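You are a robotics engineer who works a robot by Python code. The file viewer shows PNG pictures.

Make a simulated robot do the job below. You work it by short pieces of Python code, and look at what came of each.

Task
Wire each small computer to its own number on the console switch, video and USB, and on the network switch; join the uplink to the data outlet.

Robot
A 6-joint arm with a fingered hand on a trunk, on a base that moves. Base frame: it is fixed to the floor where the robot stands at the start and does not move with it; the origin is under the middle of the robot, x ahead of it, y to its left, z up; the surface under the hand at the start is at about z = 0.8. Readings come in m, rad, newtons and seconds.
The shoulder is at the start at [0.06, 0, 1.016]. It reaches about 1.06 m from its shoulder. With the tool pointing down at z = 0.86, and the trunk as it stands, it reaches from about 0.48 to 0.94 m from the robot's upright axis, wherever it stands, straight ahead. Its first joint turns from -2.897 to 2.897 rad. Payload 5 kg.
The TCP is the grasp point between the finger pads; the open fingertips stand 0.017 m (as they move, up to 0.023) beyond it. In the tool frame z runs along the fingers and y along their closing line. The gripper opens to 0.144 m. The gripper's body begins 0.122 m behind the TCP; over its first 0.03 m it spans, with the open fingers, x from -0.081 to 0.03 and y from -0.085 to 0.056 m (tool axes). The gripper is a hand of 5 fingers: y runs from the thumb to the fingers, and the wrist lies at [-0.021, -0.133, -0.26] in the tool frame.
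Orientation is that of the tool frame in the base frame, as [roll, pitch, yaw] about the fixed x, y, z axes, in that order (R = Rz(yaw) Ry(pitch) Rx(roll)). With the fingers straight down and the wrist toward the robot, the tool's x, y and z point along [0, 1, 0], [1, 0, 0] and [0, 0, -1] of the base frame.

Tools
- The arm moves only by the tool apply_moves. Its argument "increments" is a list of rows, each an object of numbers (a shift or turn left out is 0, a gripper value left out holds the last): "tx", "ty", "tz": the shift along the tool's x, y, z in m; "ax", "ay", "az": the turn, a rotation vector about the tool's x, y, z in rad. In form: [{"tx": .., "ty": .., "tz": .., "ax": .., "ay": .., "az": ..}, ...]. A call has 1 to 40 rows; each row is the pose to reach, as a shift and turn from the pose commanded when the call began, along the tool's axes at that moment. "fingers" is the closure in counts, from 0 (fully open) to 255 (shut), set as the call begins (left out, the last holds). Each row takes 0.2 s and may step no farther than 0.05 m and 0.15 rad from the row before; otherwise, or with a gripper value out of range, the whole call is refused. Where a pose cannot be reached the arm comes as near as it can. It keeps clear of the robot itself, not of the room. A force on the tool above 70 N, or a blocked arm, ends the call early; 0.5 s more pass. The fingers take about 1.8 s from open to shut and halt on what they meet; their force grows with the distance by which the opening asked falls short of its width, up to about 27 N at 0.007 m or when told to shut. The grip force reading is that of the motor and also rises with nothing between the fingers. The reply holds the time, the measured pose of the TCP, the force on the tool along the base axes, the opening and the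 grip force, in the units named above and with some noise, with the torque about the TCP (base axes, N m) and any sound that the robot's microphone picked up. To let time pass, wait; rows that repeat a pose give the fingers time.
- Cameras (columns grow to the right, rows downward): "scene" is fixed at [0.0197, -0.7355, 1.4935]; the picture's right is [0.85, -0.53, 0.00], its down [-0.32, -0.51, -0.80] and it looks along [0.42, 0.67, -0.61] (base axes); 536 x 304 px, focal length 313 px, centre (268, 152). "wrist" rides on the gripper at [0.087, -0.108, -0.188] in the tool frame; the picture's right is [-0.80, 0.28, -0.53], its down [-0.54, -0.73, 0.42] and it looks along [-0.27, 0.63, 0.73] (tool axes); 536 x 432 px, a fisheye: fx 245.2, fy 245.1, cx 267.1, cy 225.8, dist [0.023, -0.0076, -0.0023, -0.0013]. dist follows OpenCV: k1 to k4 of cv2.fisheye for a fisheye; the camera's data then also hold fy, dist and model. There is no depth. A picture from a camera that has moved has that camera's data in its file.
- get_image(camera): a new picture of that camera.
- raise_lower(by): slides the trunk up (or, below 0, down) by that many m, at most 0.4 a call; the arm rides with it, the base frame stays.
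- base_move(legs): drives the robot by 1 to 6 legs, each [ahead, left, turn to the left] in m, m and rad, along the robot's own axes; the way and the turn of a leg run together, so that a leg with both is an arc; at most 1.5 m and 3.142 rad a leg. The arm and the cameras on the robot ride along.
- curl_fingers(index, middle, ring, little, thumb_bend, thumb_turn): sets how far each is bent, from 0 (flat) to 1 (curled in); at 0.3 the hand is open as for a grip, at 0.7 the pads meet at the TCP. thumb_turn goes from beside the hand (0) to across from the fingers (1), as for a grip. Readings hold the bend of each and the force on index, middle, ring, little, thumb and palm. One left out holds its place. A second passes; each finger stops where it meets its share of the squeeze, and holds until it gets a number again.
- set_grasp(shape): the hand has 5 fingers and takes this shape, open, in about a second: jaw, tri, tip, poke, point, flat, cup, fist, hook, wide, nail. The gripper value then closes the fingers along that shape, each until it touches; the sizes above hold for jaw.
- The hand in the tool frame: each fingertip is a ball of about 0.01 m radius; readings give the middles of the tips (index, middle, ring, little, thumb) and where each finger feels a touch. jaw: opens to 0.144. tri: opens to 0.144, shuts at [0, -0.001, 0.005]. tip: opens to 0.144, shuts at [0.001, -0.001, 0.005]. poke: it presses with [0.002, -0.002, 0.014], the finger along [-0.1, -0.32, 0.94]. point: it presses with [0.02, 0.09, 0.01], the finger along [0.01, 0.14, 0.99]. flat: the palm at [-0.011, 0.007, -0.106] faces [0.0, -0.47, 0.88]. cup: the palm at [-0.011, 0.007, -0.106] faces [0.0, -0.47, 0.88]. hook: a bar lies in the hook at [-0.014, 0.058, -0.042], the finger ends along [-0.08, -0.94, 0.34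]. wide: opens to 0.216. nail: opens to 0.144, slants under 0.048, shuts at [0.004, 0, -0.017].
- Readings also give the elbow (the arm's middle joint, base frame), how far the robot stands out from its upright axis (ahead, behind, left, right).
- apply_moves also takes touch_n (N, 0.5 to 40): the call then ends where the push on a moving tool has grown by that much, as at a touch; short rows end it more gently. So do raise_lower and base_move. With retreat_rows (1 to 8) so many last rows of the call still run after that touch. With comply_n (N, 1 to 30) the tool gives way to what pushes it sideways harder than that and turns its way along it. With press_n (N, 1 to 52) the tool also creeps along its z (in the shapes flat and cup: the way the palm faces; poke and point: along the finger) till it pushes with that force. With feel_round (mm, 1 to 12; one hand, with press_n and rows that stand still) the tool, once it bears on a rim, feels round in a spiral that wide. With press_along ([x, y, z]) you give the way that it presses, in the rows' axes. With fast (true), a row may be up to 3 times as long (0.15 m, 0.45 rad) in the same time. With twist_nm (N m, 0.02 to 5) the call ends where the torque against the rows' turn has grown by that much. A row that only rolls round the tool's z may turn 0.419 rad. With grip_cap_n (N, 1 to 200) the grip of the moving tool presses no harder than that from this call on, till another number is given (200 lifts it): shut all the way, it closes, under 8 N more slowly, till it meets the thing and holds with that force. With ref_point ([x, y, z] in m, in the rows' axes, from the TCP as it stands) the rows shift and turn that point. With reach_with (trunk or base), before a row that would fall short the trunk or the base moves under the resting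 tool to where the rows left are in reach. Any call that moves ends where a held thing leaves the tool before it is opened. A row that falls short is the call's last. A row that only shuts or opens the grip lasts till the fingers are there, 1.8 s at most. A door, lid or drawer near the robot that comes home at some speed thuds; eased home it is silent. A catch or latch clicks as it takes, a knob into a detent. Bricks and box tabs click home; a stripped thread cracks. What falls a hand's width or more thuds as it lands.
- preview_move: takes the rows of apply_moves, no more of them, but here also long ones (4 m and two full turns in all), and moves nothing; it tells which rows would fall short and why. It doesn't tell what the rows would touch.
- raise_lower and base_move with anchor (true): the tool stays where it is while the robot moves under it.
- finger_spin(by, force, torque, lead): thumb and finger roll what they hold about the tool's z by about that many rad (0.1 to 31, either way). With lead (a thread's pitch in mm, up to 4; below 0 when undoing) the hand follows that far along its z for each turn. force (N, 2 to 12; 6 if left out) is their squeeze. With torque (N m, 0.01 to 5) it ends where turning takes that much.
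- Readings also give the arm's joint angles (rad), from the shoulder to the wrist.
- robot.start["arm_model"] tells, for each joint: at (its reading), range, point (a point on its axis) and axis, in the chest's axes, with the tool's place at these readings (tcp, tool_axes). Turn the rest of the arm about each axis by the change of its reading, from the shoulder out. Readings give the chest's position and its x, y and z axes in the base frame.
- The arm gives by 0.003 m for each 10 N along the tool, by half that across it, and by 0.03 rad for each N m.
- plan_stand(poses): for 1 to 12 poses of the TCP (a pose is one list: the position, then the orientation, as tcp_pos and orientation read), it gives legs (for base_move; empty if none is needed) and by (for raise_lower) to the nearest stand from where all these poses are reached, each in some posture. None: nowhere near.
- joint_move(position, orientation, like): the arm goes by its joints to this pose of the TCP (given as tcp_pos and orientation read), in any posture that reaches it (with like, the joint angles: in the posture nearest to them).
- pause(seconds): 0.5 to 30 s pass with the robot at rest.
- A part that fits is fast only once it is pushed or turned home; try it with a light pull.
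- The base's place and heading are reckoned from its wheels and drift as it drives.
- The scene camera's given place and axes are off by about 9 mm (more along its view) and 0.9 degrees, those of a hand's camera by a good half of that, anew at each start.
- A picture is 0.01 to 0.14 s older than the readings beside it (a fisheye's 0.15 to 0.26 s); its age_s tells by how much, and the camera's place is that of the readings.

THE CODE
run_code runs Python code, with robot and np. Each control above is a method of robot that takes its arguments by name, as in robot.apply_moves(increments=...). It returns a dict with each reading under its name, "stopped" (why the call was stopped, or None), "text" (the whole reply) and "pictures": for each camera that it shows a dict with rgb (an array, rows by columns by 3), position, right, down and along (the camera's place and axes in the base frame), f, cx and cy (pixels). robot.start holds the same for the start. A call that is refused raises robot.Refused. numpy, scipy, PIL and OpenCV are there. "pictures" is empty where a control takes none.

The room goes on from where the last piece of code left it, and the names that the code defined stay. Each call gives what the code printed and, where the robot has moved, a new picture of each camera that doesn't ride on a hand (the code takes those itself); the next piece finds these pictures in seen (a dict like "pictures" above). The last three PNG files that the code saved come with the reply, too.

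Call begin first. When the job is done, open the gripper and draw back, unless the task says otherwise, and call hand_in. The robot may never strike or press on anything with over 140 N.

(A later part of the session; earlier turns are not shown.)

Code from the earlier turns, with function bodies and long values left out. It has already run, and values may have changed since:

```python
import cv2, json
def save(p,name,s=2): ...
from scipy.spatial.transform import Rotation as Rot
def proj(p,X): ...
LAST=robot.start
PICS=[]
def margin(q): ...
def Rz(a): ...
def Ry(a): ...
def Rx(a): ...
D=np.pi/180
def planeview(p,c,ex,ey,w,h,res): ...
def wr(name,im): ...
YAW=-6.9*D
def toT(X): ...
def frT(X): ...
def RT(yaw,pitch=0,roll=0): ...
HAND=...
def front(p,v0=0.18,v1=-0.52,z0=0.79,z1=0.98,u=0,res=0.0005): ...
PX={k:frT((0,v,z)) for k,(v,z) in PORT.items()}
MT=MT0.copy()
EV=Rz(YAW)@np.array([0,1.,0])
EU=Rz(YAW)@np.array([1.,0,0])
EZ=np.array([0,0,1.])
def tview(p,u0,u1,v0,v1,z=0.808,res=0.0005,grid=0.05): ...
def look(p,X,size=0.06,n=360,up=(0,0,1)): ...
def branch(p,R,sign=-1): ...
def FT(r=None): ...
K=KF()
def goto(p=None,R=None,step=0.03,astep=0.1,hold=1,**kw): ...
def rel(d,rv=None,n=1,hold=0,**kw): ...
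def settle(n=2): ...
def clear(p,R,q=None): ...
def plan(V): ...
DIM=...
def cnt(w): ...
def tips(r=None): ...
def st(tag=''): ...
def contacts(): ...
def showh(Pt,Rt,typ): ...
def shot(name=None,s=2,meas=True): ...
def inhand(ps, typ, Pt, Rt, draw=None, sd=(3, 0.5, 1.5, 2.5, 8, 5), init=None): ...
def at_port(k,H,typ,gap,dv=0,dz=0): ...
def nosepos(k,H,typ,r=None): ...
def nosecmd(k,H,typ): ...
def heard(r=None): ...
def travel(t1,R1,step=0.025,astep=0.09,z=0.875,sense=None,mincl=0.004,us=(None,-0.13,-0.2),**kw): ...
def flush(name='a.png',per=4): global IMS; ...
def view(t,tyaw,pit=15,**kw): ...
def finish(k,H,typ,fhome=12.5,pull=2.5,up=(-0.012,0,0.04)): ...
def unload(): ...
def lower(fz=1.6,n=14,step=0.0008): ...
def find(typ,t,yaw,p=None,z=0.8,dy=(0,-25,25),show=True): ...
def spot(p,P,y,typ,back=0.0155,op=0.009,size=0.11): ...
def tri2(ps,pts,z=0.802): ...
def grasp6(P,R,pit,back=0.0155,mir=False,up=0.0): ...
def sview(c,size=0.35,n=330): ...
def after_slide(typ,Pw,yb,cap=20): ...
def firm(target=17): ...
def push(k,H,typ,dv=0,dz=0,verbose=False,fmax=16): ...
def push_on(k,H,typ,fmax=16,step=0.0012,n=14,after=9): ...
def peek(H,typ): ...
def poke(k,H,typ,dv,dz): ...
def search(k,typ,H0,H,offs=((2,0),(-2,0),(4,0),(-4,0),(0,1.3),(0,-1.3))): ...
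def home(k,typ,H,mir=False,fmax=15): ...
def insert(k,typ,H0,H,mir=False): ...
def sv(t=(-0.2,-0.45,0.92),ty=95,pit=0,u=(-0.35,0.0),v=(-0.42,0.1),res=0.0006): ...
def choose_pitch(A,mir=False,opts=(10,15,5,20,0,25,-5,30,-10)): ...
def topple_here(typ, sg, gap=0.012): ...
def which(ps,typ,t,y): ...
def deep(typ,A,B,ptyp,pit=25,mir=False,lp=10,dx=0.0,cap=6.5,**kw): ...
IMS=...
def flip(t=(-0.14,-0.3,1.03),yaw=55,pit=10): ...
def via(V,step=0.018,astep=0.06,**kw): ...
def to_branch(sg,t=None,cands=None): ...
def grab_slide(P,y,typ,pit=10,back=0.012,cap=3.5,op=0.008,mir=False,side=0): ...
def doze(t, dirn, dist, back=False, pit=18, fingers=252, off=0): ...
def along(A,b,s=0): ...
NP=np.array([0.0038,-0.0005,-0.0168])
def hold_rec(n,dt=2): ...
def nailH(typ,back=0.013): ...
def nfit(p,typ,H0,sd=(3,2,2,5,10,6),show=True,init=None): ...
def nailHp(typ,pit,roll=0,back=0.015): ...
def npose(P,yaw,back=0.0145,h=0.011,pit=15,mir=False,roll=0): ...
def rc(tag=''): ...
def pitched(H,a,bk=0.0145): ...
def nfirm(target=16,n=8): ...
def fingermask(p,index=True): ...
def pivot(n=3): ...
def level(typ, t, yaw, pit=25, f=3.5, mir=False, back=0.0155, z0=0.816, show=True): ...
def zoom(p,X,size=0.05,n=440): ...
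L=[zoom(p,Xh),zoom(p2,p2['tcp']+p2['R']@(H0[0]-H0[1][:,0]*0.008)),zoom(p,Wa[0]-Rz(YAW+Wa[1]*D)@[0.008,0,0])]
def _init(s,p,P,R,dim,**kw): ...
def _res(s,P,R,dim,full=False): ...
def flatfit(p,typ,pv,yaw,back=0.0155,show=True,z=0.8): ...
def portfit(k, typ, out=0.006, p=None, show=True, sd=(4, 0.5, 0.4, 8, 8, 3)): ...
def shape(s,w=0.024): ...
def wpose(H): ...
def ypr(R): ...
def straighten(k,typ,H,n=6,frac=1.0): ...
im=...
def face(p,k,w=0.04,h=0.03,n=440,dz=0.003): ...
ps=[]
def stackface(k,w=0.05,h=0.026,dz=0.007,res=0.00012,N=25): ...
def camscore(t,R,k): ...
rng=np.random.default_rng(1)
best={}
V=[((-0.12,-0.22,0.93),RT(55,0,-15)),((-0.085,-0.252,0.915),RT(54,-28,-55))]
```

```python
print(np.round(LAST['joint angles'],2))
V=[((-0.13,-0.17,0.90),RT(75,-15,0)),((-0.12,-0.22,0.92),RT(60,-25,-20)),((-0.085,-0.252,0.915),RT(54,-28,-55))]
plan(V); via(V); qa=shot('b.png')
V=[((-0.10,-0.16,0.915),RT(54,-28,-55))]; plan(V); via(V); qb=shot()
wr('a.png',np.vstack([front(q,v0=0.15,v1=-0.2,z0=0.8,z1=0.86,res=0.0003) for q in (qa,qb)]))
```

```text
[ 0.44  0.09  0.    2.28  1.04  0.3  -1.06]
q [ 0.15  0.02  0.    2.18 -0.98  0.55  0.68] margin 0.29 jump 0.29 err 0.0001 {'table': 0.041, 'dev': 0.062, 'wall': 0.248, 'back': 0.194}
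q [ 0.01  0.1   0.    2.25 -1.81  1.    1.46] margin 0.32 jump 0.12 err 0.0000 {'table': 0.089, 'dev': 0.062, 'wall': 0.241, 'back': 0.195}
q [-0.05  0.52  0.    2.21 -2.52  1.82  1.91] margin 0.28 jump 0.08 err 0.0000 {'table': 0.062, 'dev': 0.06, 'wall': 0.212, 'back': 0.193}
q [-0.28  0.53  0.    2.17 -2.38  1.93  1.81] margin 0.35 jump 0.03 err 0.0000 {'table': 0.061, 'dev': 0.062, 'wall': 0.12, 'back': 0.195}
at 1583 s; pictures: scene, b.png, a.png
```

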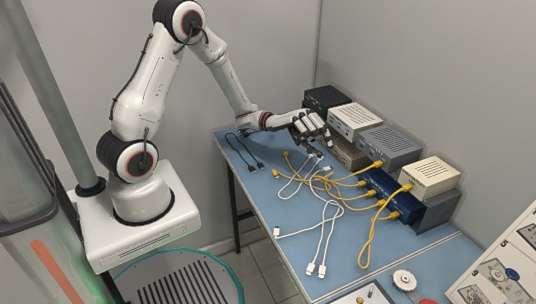

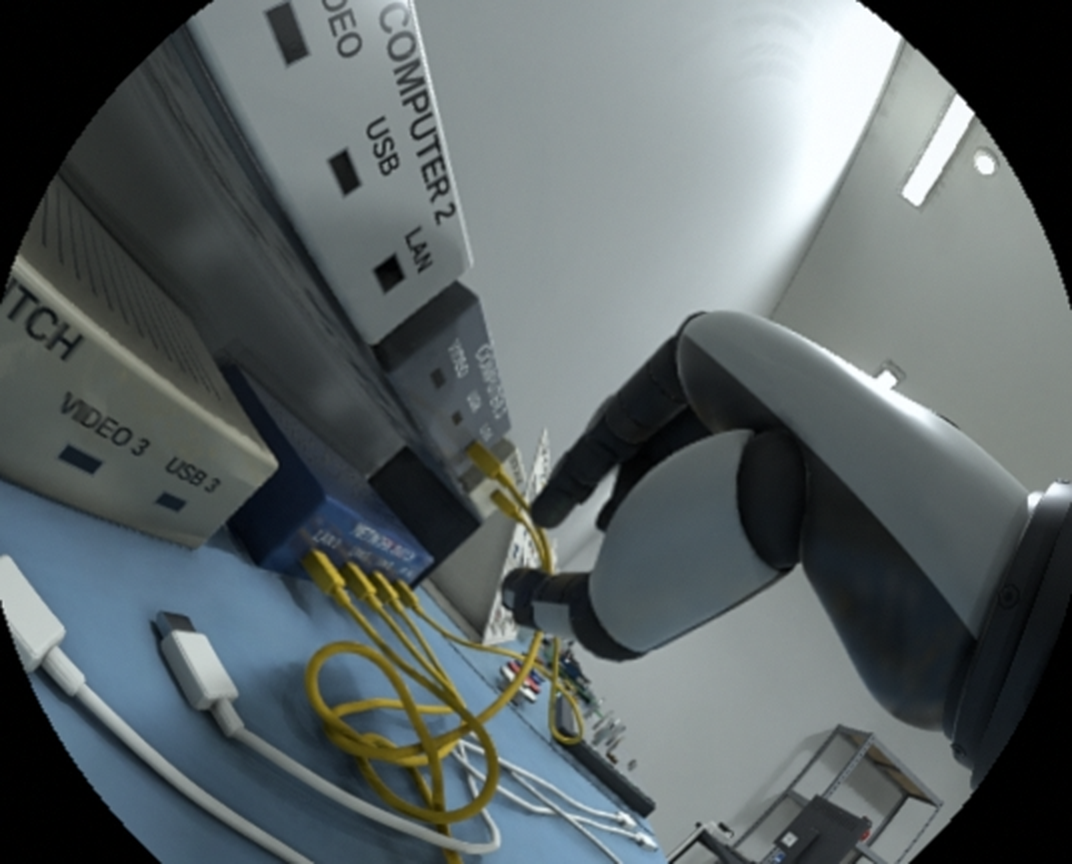

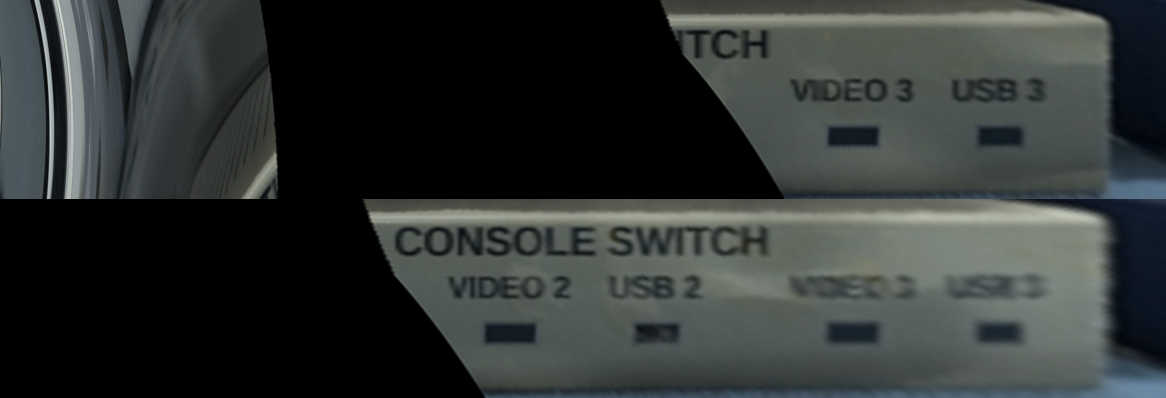

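```python
V=[((-0.11,-0.2,0.915),RT(45,-20,-30)),((-0.10,-0.17,0.89),RT(20,10,0)),((-0.09,-0.15,0.86),RT(8,22,0))]; plan(V); via(V)
def npick(A,typ,pit=25,back=0.0155,mir=False,go=True,refind=True):
    g,Rp=npose(*A,back=back,pit=pit,mir=mir); w=DIM[typ][1]+0.010
    if LAST.get('shape')!='nail':
        if K.p[2]<0.85: rel((0,0,0.85-K.p[2]),n=4)
        shape('nail',w)
    if np.linalg.norm(Rot.from_matrix(Rp@K.R.T).as_rotvec())>0.6 or np.linalg.norm(g-K.p)>0.12: travel(toT(g+[0,0,0.04]),Rp,z=0.86,fingers=cnt(w),grip_cap_n=5)
    goto(g+[0,0,0.03],Rp,step=0.012,fingers=cnt(w),grip_cap_n=5); settle(1)
    if refind: A=find(typ,toT(A[0])[:2],A[1]); g,Rp=npose(*A,back=back,pit=pit,mir=mir); spot(PICS[-1],*A,typ,back=back)
    goto(g+[0,0,0.006],Rp,step=0.005,touch_n=5); lower(fz=2.2); h=((K.p+K.R@NP)[2]+FT()[2]/2200-0.8); print('ball h %.1f'%(h*1e3)); rc('down')
    if h>0.0148: shot('b.png'); rel((0,0,0.025),n=3); raise RuntimeError('landed high')
    for cap in (5,10,20): rel((0,0,0),hold=3,fingers=255,grip_cap_n=cap,meas=False)
    rc('shut')
    if contacts() is None: raise RuntimeError('no contact')
    for i in range(6):
        if FT()[2]<1.2: break
        rel((0,0,0.0007),hold=2,meas=False)
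    p=shot(); c=p['tcp']+p['R']@np.mean(contacts(),0); bk=(A[0]-c)@(Rz(YAW+A[1]*D)[:,0])
    H0=flatfit(p,typ,np.mean(contacts(),0),A[1],back=bk); showh(*H0,typ); return H0
try:
    settle(1); A=find('U',(-0.05,-0.143),10); H0=npick(A,'U'); rel((0,0,0.012),n=3,hold=1); rc('lift')
    for i in range(4):
        shot(); H=inhand([PICS[-1]],'U',*H0,IMS,sd=(2,0.5,2,3,4,3)); showh(*H,'U'); hold_rec(1,2)
finally: flush()
```

```text
q [-0.11  0.25  0.    2.16 -1.89  1.35  1.66] margin 0.37 jump 0.07 err 0.0000 {'table': 0.073, 'dev': 0.067, 'wall': 0.125, 'back': 0.198}
q [ 0.1   0.14  0.    2.08 -1.11  0.87  1.7 ] margin 0.41 jump 0.06 err 0.0000 {'table': 0.076, 'dev': 0.067, 'wall': 0.188, 'back': 0.19}
q [ 0.02  0.19  0.    2.16 -1.32  0.85  2.29] margin 0.41 jump 0.10 err 0.0000 {'table': 0.046, 'dev': 0.075, 'wall': 0.234, 'back': 0.191}
find U [-0.0509 -0.14    0.804 ] yaw -1.3 [0.19]
find U [-0.0487 -0.1402  0.804 ] yaw -2.4 [0.15]
ball h 11.5
down w 0.0272 ff 0.6 1.6 F [-0.4  0.1  2.4] [[-6.2, -6.8, 9.1], [-5.3, 1.6, 9.0]] [[2.8, 24.0, -16.6], [3.1, -25.1, -16.4]]
shut w 0.0084 ff 18.0 19.9 F [-0.   0.1  3.9] [[-4.8, -7.7, 7.3], [-5.0, 8.2, 8.4]] [[5.4, 13.3, -16.4], [3.9, -17.9, -17.9]]
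  nose [21.3 -1.7  0.6] roll -0.0 yaw -0.5 pitch 25.1 contacts in plug [[-13.7, -8.1, 1.3], [-16.5, 8.1, 1.3]]
lift w 0.0078 ff 7.8 7.7 F [0.3 0.4 0.3] [[-3.6, -7.6, 4.4], [-1.8, 8.2, 4.8]] [[4.2, 12.9, -14.6], [1.2, -17.7, -18.0]]
  nose [20.5 -3.1  1.8] roll -3.3 yaw 1.7 pitch 25.1 contacts in plug [[-15.4, -8.2, -0.7], [-13.3, 7.4, 0.7]]
1614 w 0.0076 ff 7.4 7.9 [[-4.8, -6.2, 6.7], [-2.5, 7.7, 9.9]] [[4.2, 12.9, -14.6], [1.2, -17.7, -18.0]]
  nose [20.6 -3.2  1.7] roll -3.8 yaw 1.7 pitch 25.0 contacts in plug [[-15.8, -8.3, -0.5], [-12.6, 7.4, 0.8]]
1616 w 0.0076 ff 7.5 7.9 [[-5.4, -6.9, 6.5], [-1.5, 6.6, 10.4]] [[4.2, 12.9, -14.6], [1.2, -17.7, -18.0]]
  nose [20.6 -3.1  1.7] roll -4.0 yaw 1.4 pitch 24.8 contacts in plug [[-14.8, -7.9, -0.2], [-13.3, 8.1, 1.5]]
1619 w 0.0076 ff 7.5 8.0 [[-4.9, -7.8, 7.2], [-1.7, 7.6, 9.4]] [[4.2, 12.9, -14.6], [1.2, -17.7, -18.0]]
  nose [20.6 -3.   1.9] roll -3.7 yaw 1.4 pitch 25.0 contacts in plug [[-15.5, -8.7, -0.2], [-14.1, 7.8, 0.1]]
1622 w 0.0076 ff 7.4 8.1 [[-4.7, -7.2, 6.8], [-1.2, 7.4, 10.5]] [[4.2, 12.9, -14.6], [1.2, -17.7, -18.0]]
at 1621 s; pictures: scene, a.png
```

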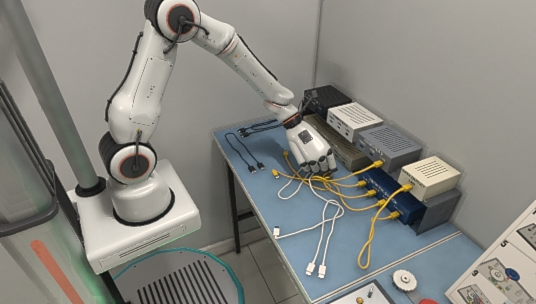

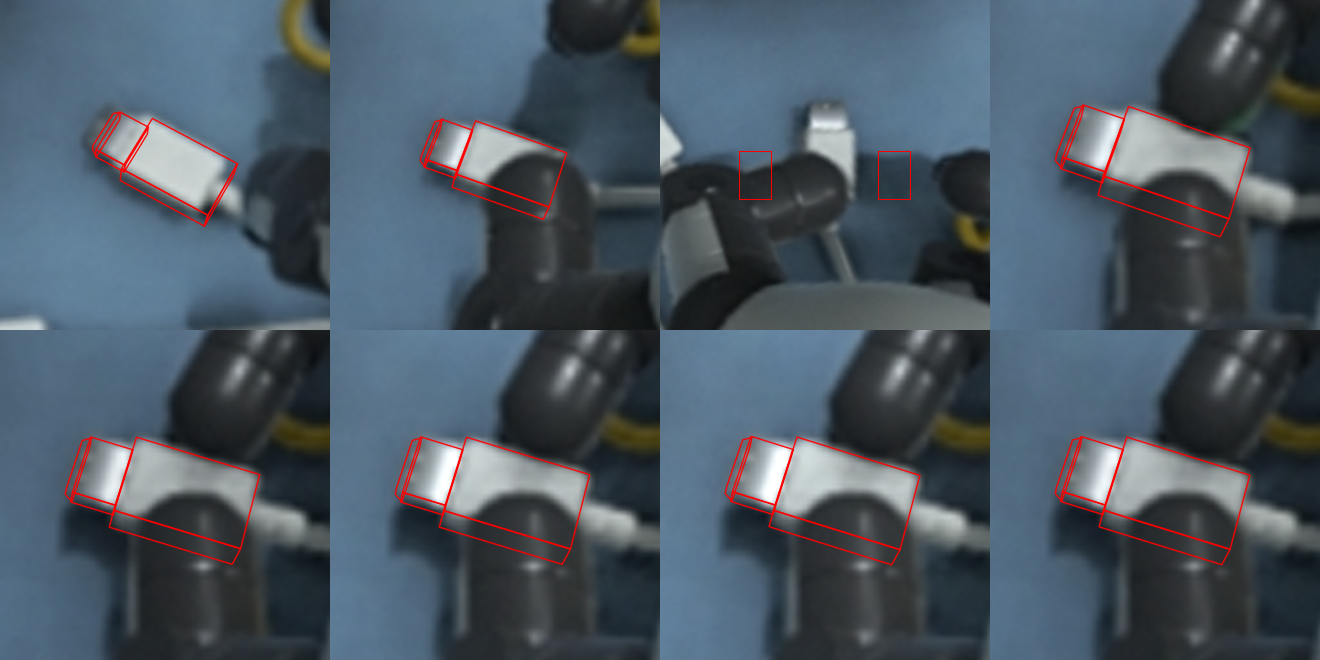

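```python
class Ins:
    def __init__(s,k,typ,H,dv=0,dz=0):
        s.k=k;s.typ=typ;s.H=H; s.x=np.array([-0.003,dv,dz]); s.a=np.zeros(3); s.snap=False; s.nose=H[0]+H[1]@[DIM[typ][3],0,0]
    def go(s,hold=2):
        R=Rz(YAW+s.a[0]*D)@Ry(s.a[1]*D)@Rx(s.a[2]*D)@s.H[1].T; goto(PX[s.k]+Rz(YAW)@s.x-R@s.nose,R,step=0.003,astep=0.06,hold=hold,meas=False)
        if heard(): s.snap=True; print('HEARD',heard())
        if contacts() is None: raise RuntimeError('lost')
        s.f=FT(); return s.f
    def depth(s): return s.x[0]*1e3+0.45*s.f[0]
    def say(s,tag=''): print(tag,'x',np.round(s.x*1e3,1),'a',s.a,'F',np.round(s.f,1),'d %.1f'%s.depth(),'ff',LAST['finger forces'][0],LAST['finger forces'][4])
    def comply(s): s.x[1:]+=np.clip(s.f[1:]*0.0003,-0.0005,0.0005)*(np.abs(s.f[1:])>0.6)
    def press(s,f=5,n=10,step=0.0011,v=True):
        for i in range(n):
            if -s.f[0]>f-0.7 or s.snap or s.x[0]>DIM[s.typ][3]+0.009: break
            s.x[0]+=min(step,(f+s.f[0])*0.00045); s.comply(); s.go()
            if v: s.say()
    def rock(s,ax,amp,f=5):
        a0=s.a[ax]
        for a in (amp,-amp,0):
            s.a[ax]=a0+a; s.comply(); s.go(); s.say('rock'); d=s.depth(); s.press(f,v=False)
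            if s.snap: break
try:
    g,Rp=at_port('KU3',H,'U',0.008); goto(g,Rp,step=0.008); settle(1); goto(g,Rp); shot(); H=inhand([PICS[-1]],'U',*H,IMS,sd=(2,0.5,1,1.5,3,3)); showh(*H,'U')
    I=Ins('KU3','U',H); I.go(); I.say(); I.x[0]=-0.001; I.go(); I.say(); I.press(5); peek(H,'U')
    I.rock(2,5); I.say(); peek(H,'U'); rc()
finally: flush()
```

```text
nose [20.5 -2.9  1.8] roll -4.2 yaw 1.6 pitch 24.4 contacts in plug [[-14.6, -7.7, -0.1], [-14.0, 8.3, 0.6]]
 x [-3.  0.  0.] a [0. 0. 0.] F [-0.4 -0.  -0.2] d -3.2 ff 7.4 8.1
 x [-1.  0.  0.] a [0. 0. 0.] F [-0.2 -0.6 -0.1] d -1.1 ff 7.6 8.6
 x [0.1 0.  0. ] a [0. 0. 0.] F [-0.6 -0.   0. ] d -0.2 ff 7.8 8.4
 x [1.2 0.  0. ] a [0. 0. 0.] F [-2.1 -0.7  0.4] d 0.3 ff 13.7 14.6
 x [ 2.3 -0.2  0. ] a [0. 0. 0.] F [-3.3  0.7  0.3] d 0.8 ff 17.1 19.4
 x [3.1 0.  0. ] a [0. 0. 0.] F [-4.2  0.6 -0.1] d 1.2 ff 17.4 19.2
 x [3.4 0.  0. ] a [0. 0. 0.] F [-4.6  0.8 -0.5] d 1.4 ff 17.4 19.1
rock x [3.4 0.2 0. ] a [0. 0. 5.] F [-4.6  0.1 -0.4] d 1.4 ff 18.0 18.8
rock x [3.4 0.2 0. ] a [ 0.  0. -5.] F [-5.   0.  -0.6] d 1.2 ff 17.3 19.5
rock x [ 3.4  0.2 -0.2] a [0. 0. 0.] F [-4.2  0.   0. ] d 1.5 ff 18.3 19.0
 x [ 4.6  0.1 -0.2] a [0. 0. 0.] F [-5.7 -0.  -0. ] d 2.1 ff 18.3 19.4
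 w 0.0064 ff 18.1 19.4 F [-5.4 -0.3  0. ] [[-5.0, -6.9, 7.4], [-4.5, 6.5, 9.3]] [[4.2, 12.9, -14.6], [2.1, -17.2, -16.8]]
at 1636 s; pictures: scene, a.png
```

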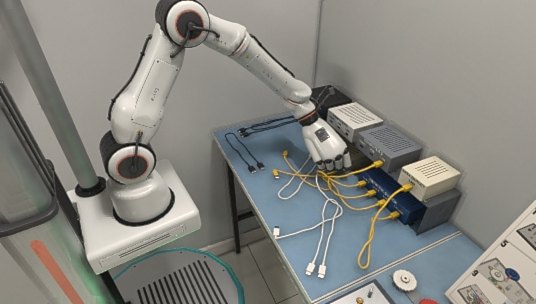

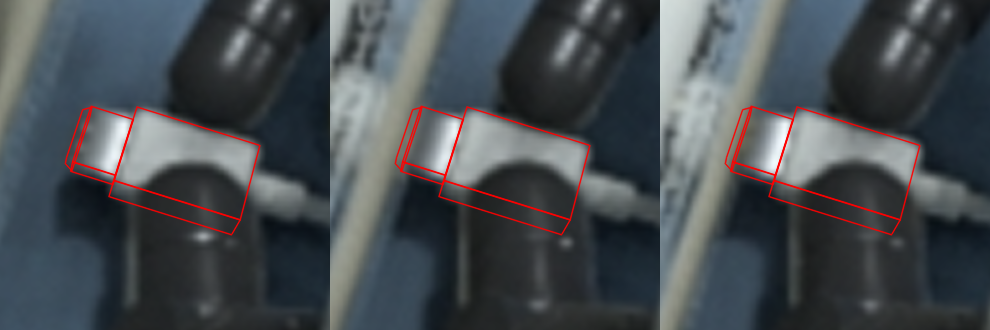

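```python
try:
    I.x[0]=0.0035; I.go(); I.say()
    for ax in (1,2):
        x0=I.x[ax]
        for d in (0.8,1.6,2.4,1.2,0,-0.8,-1.6,-2.4,-1.2,0):
            I.x[ax]=x0+d/1e3; I.go(); I.say(str(np.round(nosepos('KU3',H,'U'),1)))
    peek(H,'U'); rc()
finally: flush()
```

```text
x [ 3.5  0.1 -0.2] a [0. 0. 0.] F [-5.5  0.1  0.2] d 1.0 ff 17.9 19.4
[ 3.5 -0.5  0.7] x [ 3.5  0.9 -0.2] a [0. 0. 0.] F [-3.5 -0.1 -0.2] d 1.9 ff 18.3 19.1
[ 2.8 -0.1  1.7] x [ 3.5  1.7 -0.2] a [0. 0. 0.] F [-4.1 -2.2  0.1] d 1.7 ff 18.8 18.3
[3.2 1.4 0.8] x [ 3.5  2.5 -0.2] a [0. 0. 0.] F [-4.6 -2.5 -0.1] d 1.4 ff 19.2 17.7
[3.4 1.  0.8] x [ 3.5  1.3 -0.2] a [0. 0. 0.] F [-5.  -0.9 -0.1] d 1.2 ff 18.6 18.5
[2.6 0.2 1.6] x [ 3.5  0.1 -0.2] a [0. 0. 0.] F [-4.3  0.4  0.3] d 1.6 ff 17.8 19.7
[2.6 0.1 1.6] x [ 3.5 -0.7 -0.2] a [0. 0. 0.] F [-4.4  0.6  0.1] d 1.5 ff 17.8 19.8
[ 2.6 -0.1  1.5] x [ 3.5 -1.5 -0.2] a [0. 0. 0.] F [-5.2  2.   0.1] d 1.2 ff 16.9 20.6
[ 3.5 -0.1  0.7] x [ 3.5 -2.3 -0.2] a [0. 0. 0.] F [-4.2  4.  -0. ] d 1.6 ff 16.0 21.8
[ 3.5 -0.   0.7] x [ 3.5 -1.1 -0.2] a [0. 0. 0.] F [-2.6  2.5  0. ] d 2.3 ff 16.5 20.8
[3.5 0.3 0.7] x [ 3.5  0.1 -0.2] a [0. 0. 0.] F [-4.1  0.1 -0.5] d 1.7 ff 17.8 19.5
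[3.5 0.4 0.7] x [3.5 0.1 0.6] a [0. 0. 0.] F [-3.5  0.1 -0.3] d 1.9 ff 18.0 19.4
[3.1 0.4 1.8] x [3.5 0.1 1.4] a [0. 0. 0.] F [-3.2 -0.6 -1.1] d 2.1 ff 17.9 18.9
[3.1 0.5 2.1] x [3.5 0.1 2.2] a [0. 0. 0.] F [-3.2 -0.5 -1.2] d 2.1 ff 17.8 18.5
[3.1 0.6 2. ] x [3.5 0.1 1. ] a [0. 0. 0.] F [-3.2 -0.5 -0.7] d 2.1 ff 18.1 18.6
[ 2.7 -0.2  1.9] x [ 3.5  0.1 -0.2] a [0. 0. 0.] F [-3.5 -1.3  0.6] d 1.9 ff 18.6 19.1
[ 2.7 -0.2  1.5] x [ 3.5  0.1 -1. ] a [0. 0. 0.] F [-3.6 -0.5  1.3] d 1.9 ff 18.8 19.3
[ 3.6 -0.8 -0.5] x [ 3.5  0.1 -1.8] a [0. 0. 0.] F [-3.3 -0.7  1.1] d 2.0 ff 18.9 19.6
[ 4.6 -0.2 -1.4] x [ 3.5  0.1 -2.6] a [0. 0. 0.] F [-4.4 -0.6  1.7] d 1.5 ff 19.3 21.1
[ 4.6 -0.1 -1.1] x [ 3.5  0.1 -1.4] a [0. 0. 0.] F [-3.9 -0.9  0.6] d 1.8 ff 18.9 20.0
[ 3.2 -0.6 -0.7] x [ 3.5  0.1 -0.2] a [0. 0. 0.] F [-3.4 -0.3 -0.1] d 2.0 ff 18.5 19.1
 w 0.0063 ff 18.4 19.3 F [-3.3 -0.6 -0.2] [[-4.7, -6.6, 7.5], [-5.4, 7.2, 8.9]] [[4.2, 12.9, -14.6], [2.2, -16.7, -16.8]]
at 1651 s; pictures: scene, a.png
```

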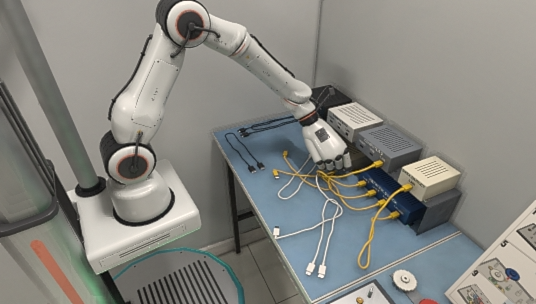

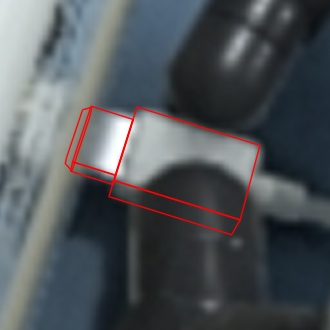

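```python
try:
    I.x[1]=0.0; I.x[2]=0.0002
    for f in (6.5,8.5,10.5):
        I.press(f,step=0.0009); print(np.round(nosepos('KU3',H,'U'),1)); rc(); peek(H,'U')
        if I.snap: break
finally: flush()
```

```text
x [4.4 0.  0.2] a [0. 0. 0.] F [-5.1  0.2 -1.2] d 2.1 ff 17.9 19.5
 x [ 5.   0.  -0.2] a [0. 0. 0.] F [-6.5 -0.6 -0.2] d 2.1 ff 18.7 19.4
[ 3.4 -0.6 -0.8]
 w 0.0064 ff 18.7 19.4 F [-6.5 -0.6 -0.2] [[-5.2, -7.1, 7.7], [-5.4, 6.8, 8.9]] [[4.2, 12.9, -14.6], [2.2, -16.7, -16.8]]
 x [ 5.9  0.  -0.2] a [0. 0. 0.] F [-6.3 -1.   0.2] d 3.1 ff 18.7 19.3
 x [ 6.8 -0.3 -0.2] a [0. 0. 0.] F [-8.6  0.   0.7] d 2.9 ff 18.6 20.6
[ 5.2 -0.6  0.4]
 w 0.0064 ff 18.6 20.6 F [-8.6  0.   0.7] [[-4.9, -7.1, 7.7], [-3.0, 6.3, 9.7]] [[4.2, 12.9, -14.6], [1.6, -16.9, -17.9]]
 x [ 7.6 -0.3  0.1] a [0. 0. 0.] F [-8.2 -0.  -0.3] d 3.9 ff 18.4 20.2
 x [ 8.5 -0.3  0.1] a [0. 0. 0.] F [-9.4  0.3  0.6] d 4.3 ff 18.4 21.0
 x [ 9.  -0.3  0.3] a [0. 0. 0.] F [-9.2  0.8  0.2] d 4.9 ff 18.2 21.1
 x [ 9.6 -0.1  0.3] a [0. 0. 0.] F [-9.6  1.   0.4] d 5.3 ff 18.2 21.1
 x [10.   0.2  0.3] a [0. 0. 0.] F [-8.  -0.6  0.6] d 6.4 ff 18.3 19.4
 x [10.9  0.1  0.3] a [0. 0. 0.] F [-8.5 -0.6  0.8] d 7.1 ff 18.6 19.2
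 x [11.8 -0.1  0.5] a [0. 0. 0.] F [-10.5   0.4   1.2] d 7.1 ff 17.9 20.0
[ 7.9 -1.9  1.4]
 w 0.0063 ff 17.9 20.0 F [-10.5   0.4   1.2] [[-6.4, -7.0, 7.4], [-3.2, 6.6, 11.0]] [[4.2, 12.9, -14.6], [0.3, -17.1, -18.3]]
at 1660 s; pictures: scene, a.png
```

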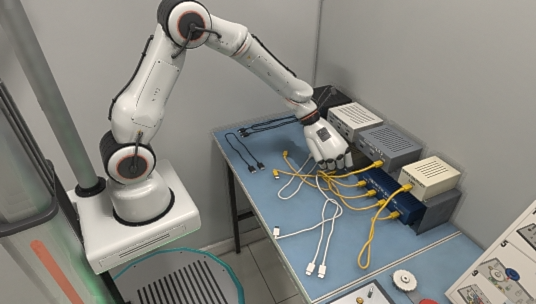

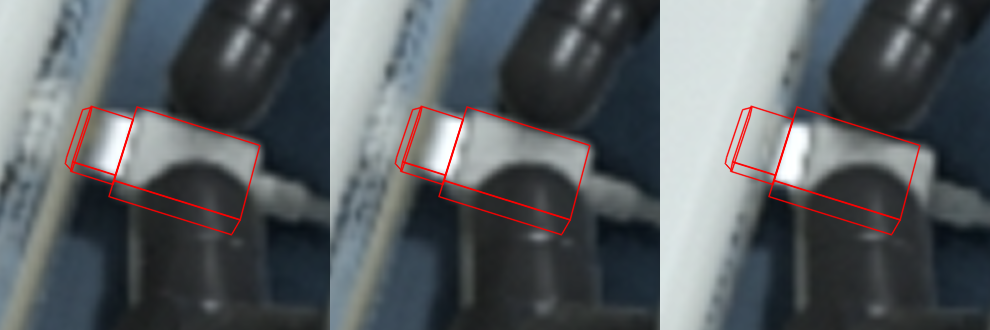

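```python
def nrelease(typ):
    unload(); rel((0,0,0),hold=2,fingers=255,grip_cap_n=4); rel((0,0,0),hold=4,fingers=cnt(DIM[typ][1]+0.009)); rel((-0.004,0,0.008),n=2); rel((-0.02,0,0.035),n=3,hold=1)
try:
    nrelease('U'); shape('tip',0.026); goto(frT((-0.05,-0.15,0.85)),RT(0,30)); settle(1); P,R=portfit('KU3','U',out=0.006); P,R=portfit('KU3','U',out=0.006,sd=(4,0.5,0.4,10,3,2)); save(PICS[-1],'b.png')
finally: flush()
```

```text
portfit KU3 gap 5.6 [ 0.1 -0.1] ypr [0.8 1.7 0.1] [np.float64(0.235)]
portfit KU3 gap 5.6 [ 0.1 -0.1] ypr [1.2 0.8 0.2] [np.float64(0.231)]
at 1675 s; pictures: scene, b.png, a.png
```

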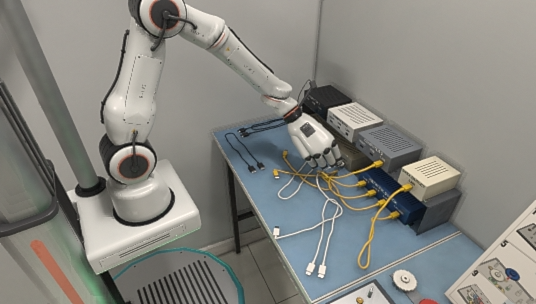

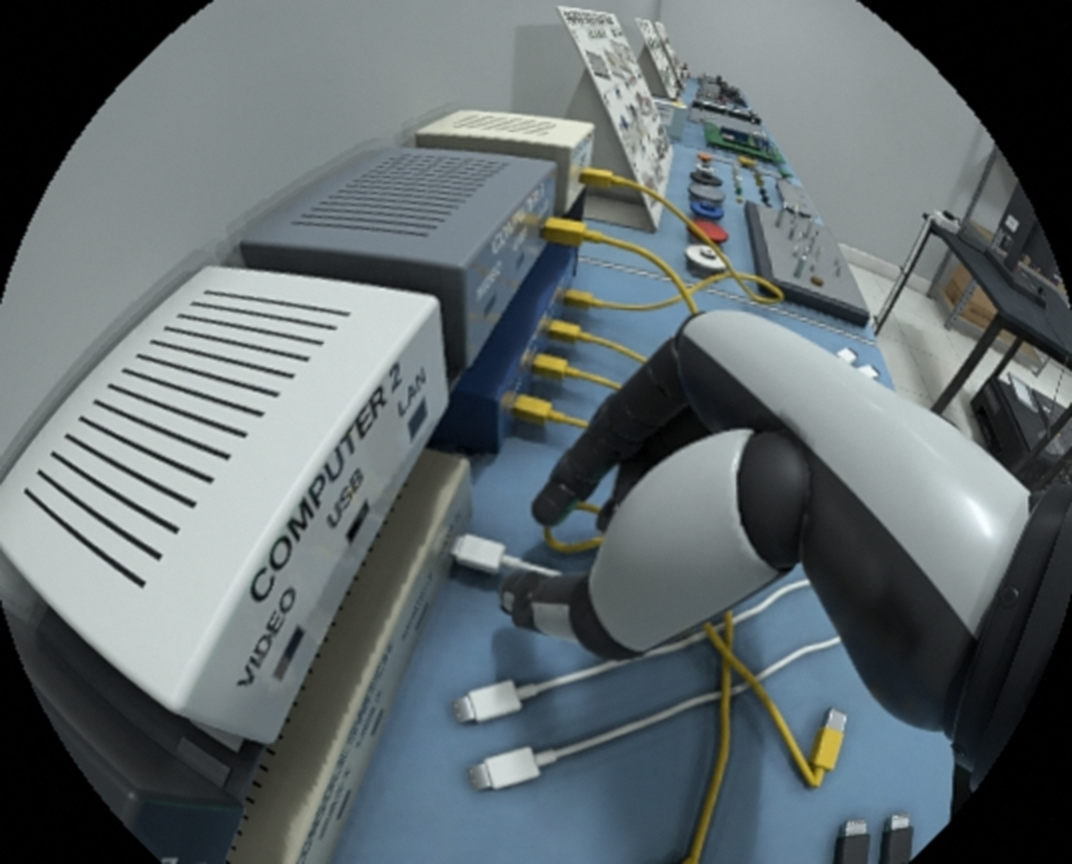

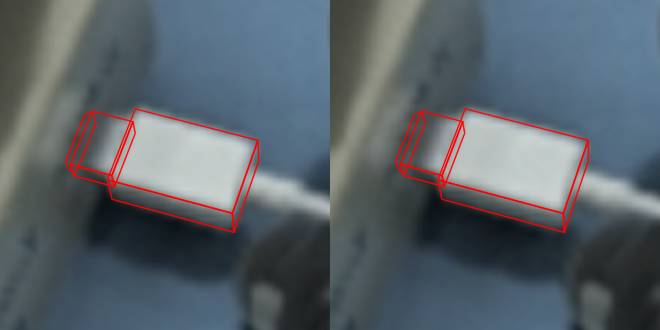

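```python
def tgrasp(k,typ,P,R,pit=28,back=0.016,mir=False,up=0.0008,cap=22):
    g,Rp=grasp6(P,R,pit,back=back,mir=mir,up=up); goto(g+[0,0,0.012],Rp,step=0.008,fingers=cnt(DIM[typ][1]+0.009)); settle(2); goto(g,Rp,step=0.003,touch_n=4); goto(g,Rp)
    H=(K.R.T@(P-K.p),K.R.T@R); rel((0,0,0),hold=3,fingers=255,grip_cap_n=6); rel((0,0,0),hold=4,fingers=255,grip_cap_n=cap); rc('tgrasp'); showh(*H,typ); return H
try:
    out=0.0056; H=tgrasp('KU3','U',PX['KU3']-EU*out,Rz(YAW)); peek(H,'U')
    I=Ins('KU3','U',H); I.x=nosecmd('KU3',H,'U')/1e3; I.go(); I.say()
    for f in (9,14,18):
        I.press(f,step=0.0012); print(np.round(nosepos('KU3',H,'U'),1)); rc(); peek(H,'U')
        if I.snap: break
finally: flush()
```

```text
tgrasp w 0.0061 ff 22.4 21.1 F [-0.4 -1.3  0. ] [[0.9, -6.7, -0.2], [0.6, 8.7, -0.2]] [[0.4, 14.4, 6.0], [-0.1, -17.8, 5.0]]
  nose [22.1 -1.  16.7] roll 0.0 yaw -0.0 pitch 27.9 contacts in plug [[-14.5, -8.7, -0.1], [-15.7, 8.1, 0.4]]
 x [ 3.2 -0.2 -0. ] a [0. 0. 0.] F [-1.  -1.1  0.2] d 2.7 ff 22.5 21.2
 x [ 4.4 -0.5 -0. ] a [0. 0. 0.] F [-3.9 -0.7 -0. ] d 2.6 ff 22.4 21.5
 x [ 5.6 -0.8 -0. ] a [0. 0. 0.] F [-5.2 -1.4  0.4] d 3.2 ff 22.6 21.4
 x [ 6.8 -1.2 -0. ] a [0. 0. 0.] F [-6.7 -1.5  0.2] d 3.7 ff 23.9 22.9
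 x [ 7.8 -1.6 -0. ] a [0. 0. 0.] F [-9.1 -0.4  0.6] d 3.7 ff 23.0 23.3
[ 4.8 -1.3 -0.1]
 w 0.006 ff 23.0 23.3 F [-9.1 -0.4  0.6] [[1.0, -7.0, 0.8], [-0.2, 8.0, 1.4]] [[0.4, 14.4, 6.0], [-1.1, -15.8, 3.8]]
 x [ 9.  -1.6 -0. ] a [0. 0. 0.] F [-10.2  -0.2   0.6] d 4.4 ff 23.4 24.1
 x [10.2 -1.6 -0. ] a [0. 0. 0.] F [-11.9  -0.3  -0. ] d 4.8 ff 22.9 24.2
off [-0.0049  0.0003 -0.0014] 0.0036875341589670896  heading: [0.0016, -0.0021, -0.0]
stands out: [0.691, 0.319, 0.319, 0.319]
chest position: [0.0002, 0.0007, 1.0161]
chest axes: [[1.0, -0.0001, -0.0002], [0.0001, 1.0, -0.0003], [0.0002, 0.0003, 1.0]]
 x [11.1 -1.6 -0. ] a [0. 0. 0.] F [-13.2  -1.    0.9] d 5.2 ff 22.1 22.7
off [-0.005   0.0002 -0.0014] 0.002756119548678483  heading: [0.0016, -0.0021, -0.0]
stands out: [0.691, 0.319, 0.319, 0.319]
chest position: [0.0002, 0.0009, 1.0161]
chest axes: [[1.0, 0.0001, -0.0002], [-0.0001, 1.0, -0.0004], [0.0002, 0.0004, 1.0]]
 x [11.5 -1.9  0.2] a [0. 0. 0.] F [-14.8   1.    0.5] d 4.8 ff 21.1 23.8
[ 6.5 -2.4 -1.2]
 w 0.0068 ff 21.1 23.8 F [-14.8   1.    0.5] [[0.2, -7.5, 0.3], [0.2, 7.7, -0.2]] [[0.4, 14.4, 6.0], [-1.1, -15.8, 3.8]]
 x [12.7 -1.6  0.2] a [0. 0. 0.] F [-12.9   0.4   1. ] d 6.9 ff 21.5 23.6
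HEARD ['heard: snap']
 x [13.9 -1.6  0.5] a [0. 0. 0.] F [-13.9   0.6   1. ] d 7.6 ff 21.3 23.3
[ 9.2 -0.6 -0.2]
 w 0.0068 ff 21.3 23.3 F [-13.9   0.6   1. ] [[1.2, -6.2, -0.3], [0.9, 8.4, 0.2]] [[0.4, 14.4, 6.0], [-0.4, -16.3, 4.3]]
at 1695 s; pictures: scene, a.png
```

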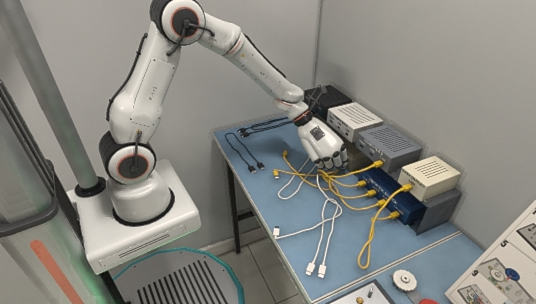

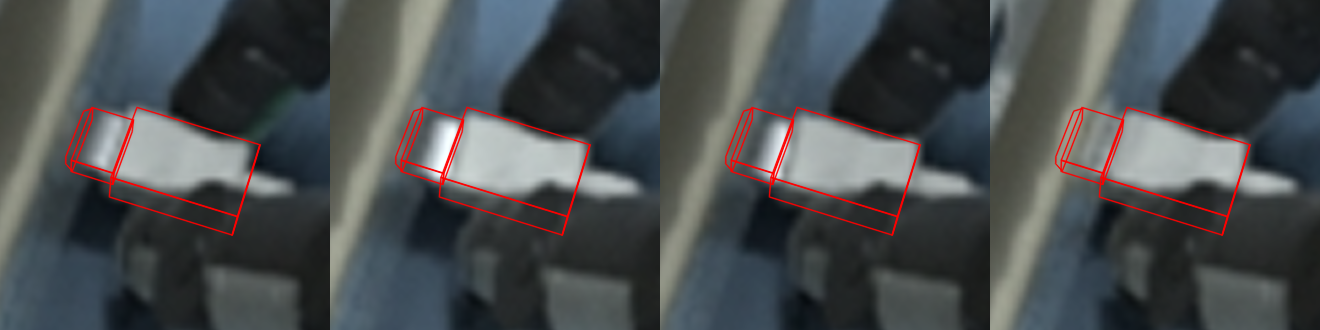

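```python
def seat(k,typ,H,mir=False):
    f0=-FT()[0]
    for i in range(2):
        rel((0.001,0,0),hold=2,meas=False)
        if -FT()[0]>f0+2.5: break
    finish(k,H,typ,fhome=0); rel((-0.012,0,0),hold=1); portfit(k,typ,out=0.0005,sd=(3,0.5,0.4,2,2,2))
try:
    seat('KU3','U',H); DONE=['UP','OUT','N3','C3L','N2','N1','KU3']
    p=sv((-0.2,-0.42,0.92),100,0,u=(-0.35,0.0),v=(-0.5,0.1)); save(p,'c.png')
finally: flush()
```

```text
home [11.1  0.3 -0.3] [-16.1   2.3   1.6] []
pull [ 8.5 -0.8 -0.2] [ 3.1  0.6 -0.1]
portfit KU3 gap 1.0 [-0.5  0.1] ypr [0.9 0.8 0.9] [np.float64(0.107)]
at 1715 s; pictures: scene, b.png, c.png, a.png
```

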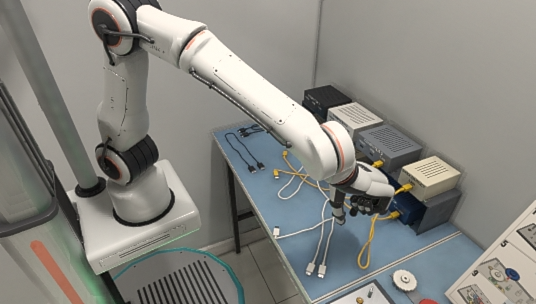

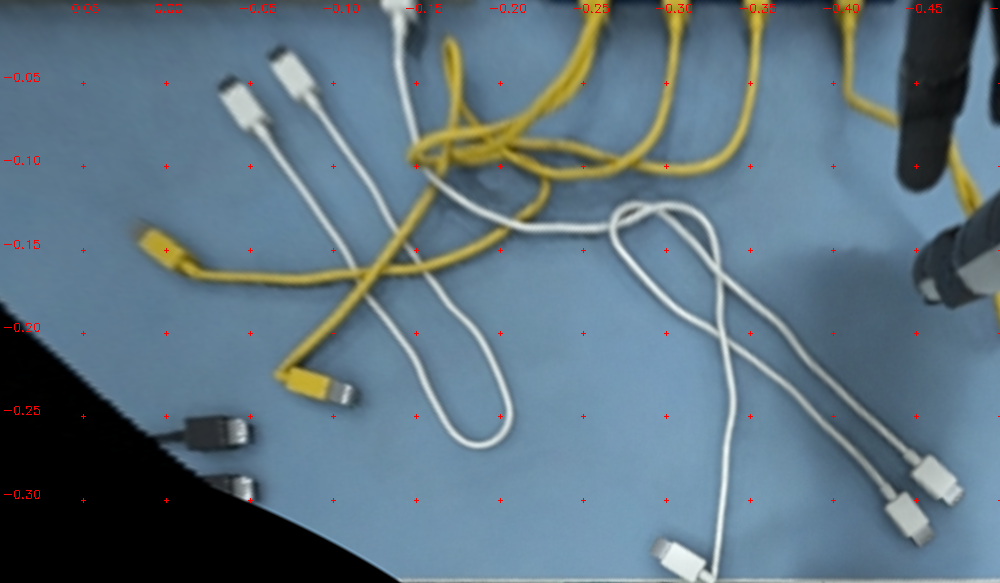

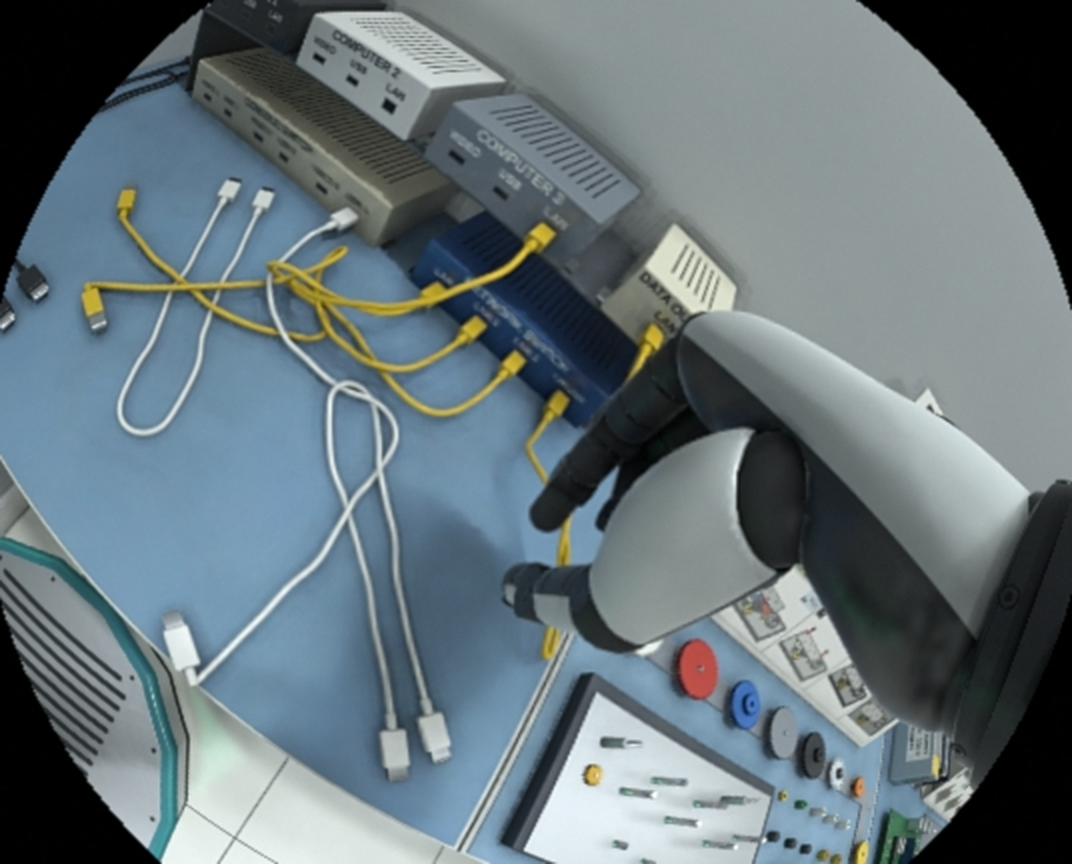

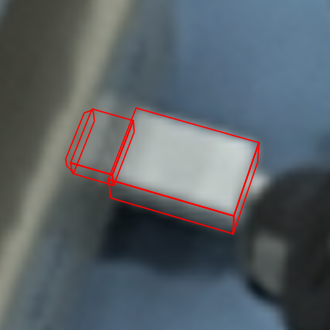

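```python
try:
    p=view((-0.332,-0.305),115,15); A=find('U',(-0.331,-0.30),60,p); spot(p,*A,'U')
    IMS.append(tview(p,-0.37,-0.27,-0.37,-0.27,res=0.0003,z=0.80,grid=0.01))
    for pit in (25,15,5):
        g,Rp=npose(*A,pit=pit); q=branch(g,Rp,1); print(pit,None if q is None else (np.round(q,2),margin(q)))
    for y in (80,100,120):
        g,Rp=npose(A[0],y,pit=20); q=branch(g,Rp,1); print(y,None if q is None else (np.round(q,2),margin(q)))
    IMS.append(look(PICS[-3],frT((-0.15,-0.31,0.805)),0.13,330))
finally: flush()
```

```text
find U [-0.3317 -0.3005  0.804 ] yaw 59.0 [0.27]
25 (array([ 1.25,  0.09,  0.  ,  2.56,  1.27,  0.77, -1.94]), np.float64(0.0049434504948613345))
15 (array([ 1.13, -0.01,  0.  ,  2.61,  1.39,  0.55, -1.92]), np.float64(-0.0475740020776958))
5 (array([ 0.99, -0.1 ,  0.  ,  2.65,  1.57,  0.3 , -1.94]), np.float64(-0.08908886291742535))
80 (array([ 1.22,  0.18,  0.  ,  2.4 ,  0.93,  0.9 , -2.  ]), np.float64(0.16731103959330662))
100 (array([ 1.18,  0.31,  0.  ,  2.21,  0.64,  1.12, -2.11]), np.float64(0.35198252293118815))
120 (array([ 1.11,  0.42,  0.  ,  2.04,  0.39,  1.32, -2.25]), np.float64(0.5246619906358485))
at 1719 s; pictures: scene, a.png
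```

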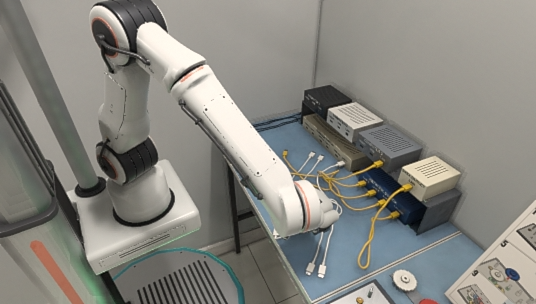

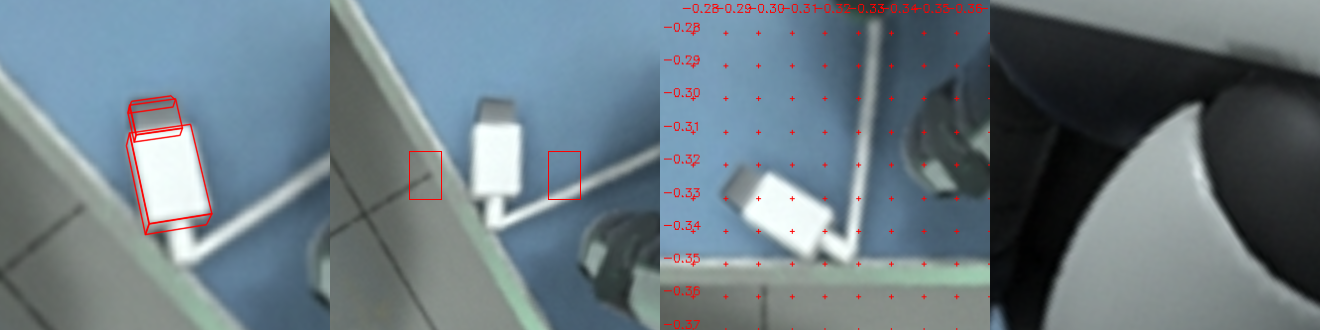

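```python
def nailpush(t,dirn,dist,pit=12,w=0.03,z=0.8017,finger='thumb',roll=5,turn=0,dd=None):
    # the thumb's nail edge starts at t and pushes along heading dirn (the other finger is raised by the roll)
    if LAST.get('shape')!='nail':
        if K.p[2]<0.86: rel((0,0,0.86-K.p[2]),n=4)
        shape('nail',w)
    rel((0,0,0),hold=3,fingers=cnt(w)); th=finger=='thumb'
    R=RT(dirn+90,pit,-roll) if th else RT(dirn-90,pit,roll); e=tips()[1]+[0,0.008,0.0105] if th else tips()[0]+[0,-0.0065,0.0095]; o=tips()[0]+[0,-0.0065,0.0095] if th else tips()[1]+[0,0.008,0.0105]
    print('other nail higher by %.1f'%((R@(o-e))[2]*1e3)); g=frT((t[0],t[1],z+0.0008))-R@e
    travel(toT(g+[0,0,0.03]),R,z=0.85); settle(1); goto(g,R,step=0.005,touch_n=3); d=np.array([np.cos(dirn*D),np.sin(dirn*D),0]) if dd is None else np.array([np.cos(dd*D),np.sin(dd*D),0])
    shot(); IMS.append(look(PICS[-1],frT((t[0],t[1],0.805)),0.1,330))
    rel(d*dist,n=int(dist/0.004)+1,touch_n=6,hold=1); st('pushed'); rel(-d*0.003); rel((0,0,0.03),n=3)
R=RT(100,12,-5); print((R@[0,1,0])[2])
try:
    nailpush((-0.357,-0.316),10,0.045); p=view((-0.30,-0.30),115,15); wr('b.png',tview(p,-0.36,-0.1,-0.48,-0.2,res=0.0004,z=0.803))
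finally: flush()
```

```text
0.08715574274765817
other nail higher by 2.0
pushed T [-0.2923 -0.3063  0.7959] F [-0.9  0.2  0.1] w 0.0323 ff [0.0, 0.2] tips [[2.9, 26.0, -16.1], [2.8, -27.6, -18.6]] touch [None, None, None, None, [-0.0007, -0.0194, -0.0118]]
at 1740 s; pictures: scene, b.png, a.png
```

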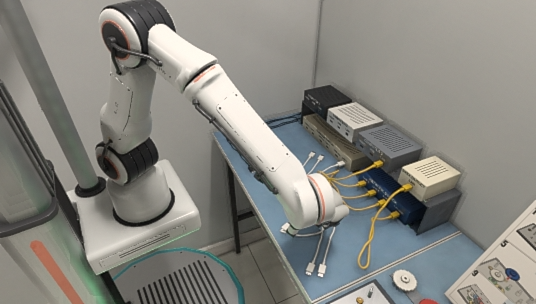

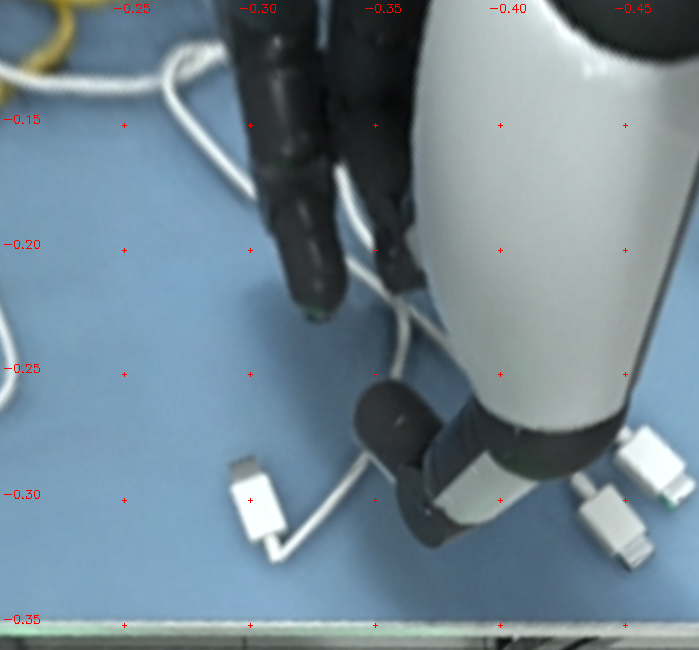

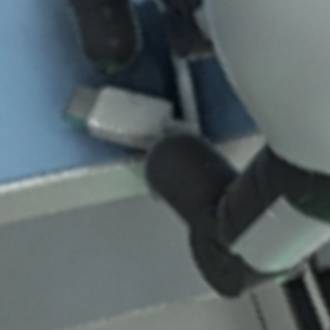

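```python
A=find('U',(-0.292,-0.298),22,p); spot(p,*A,'U'); flush()
for mir in (False,True):
  for pit in (25,15,5):
    g,Rp=npose(*A,pit=pit,mir=mir)
    for sg in (1,-1):
        q=branch(g,Rp,sg); print(mir,pit,sg,None if q is None else (np.round(q,2),round(margin(q),2)))
```

```text
find U [-0.2939 -0.3004  0.804 ] yaw 20.7 [0.27]
False 25 1 (array([ 0.81, -0.08,  0.  ,  2.77,  3.09,  0.35, -2.59]), np.float64(-0.22))
False 25 -1 (array([ 0.81, -0.08,  0.  ,  2.77,  0.12, -0.35,  0.73]), np.float64(-0.2))
False 15 1 (array([ 0.68, -0.1 ,  0.  ,  2.7 , -2.18,  0.28,  2.73]), np.float64(-0.14))
False 15 -1 (array([ 0.68, -0.1 ,  0.  ,  2.7 ,  1.1 , -0.28, -0.27]), np.float64(-0.14))
False 5 1 (array([ 0.56, -0.07,  0.  ,  2.62, -1.58,  0.45,  2.04]), np.float64(-0.06))
False 5 -1 (array([ 0.56, -0.07,  0.  ,  2.62,  1.79, -0.45, -0.87]), np.float64(-0.06))
True 25 1 (array([1.  , 0.43, 0.  , 1.98, 0.08, 1.6 , 2.55]), np.float64(0.45))
True 25 -1 (array([ 1.  ,  0.43,  0.  ,  1.98, -2.11, -1.6 ,  0.35]), np.float64(0.59))
True 15 1 (array([ 0.93,  0.45,  0.  ,  1.92, -0.02,  1.61,  2.75]), np.float64(0.25))
True 15 -1 (array([ 0.93,  0.45,  0.  ,  1.92, -2.21, -1.61,  0.56]), np.float64(0.64))
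True 5 1 (array([ 0.85,  0.48,  0.  ,  1.86, -0.14,  1.65,  2.93]), np.float64(0.07))
True 5 -1 (array([ 0.85,  0.48,  0.  ,  1.86, -2.29, -1.65,  0.78]), np.float64(0.57))
at 1740 s; pictures: a.png
```

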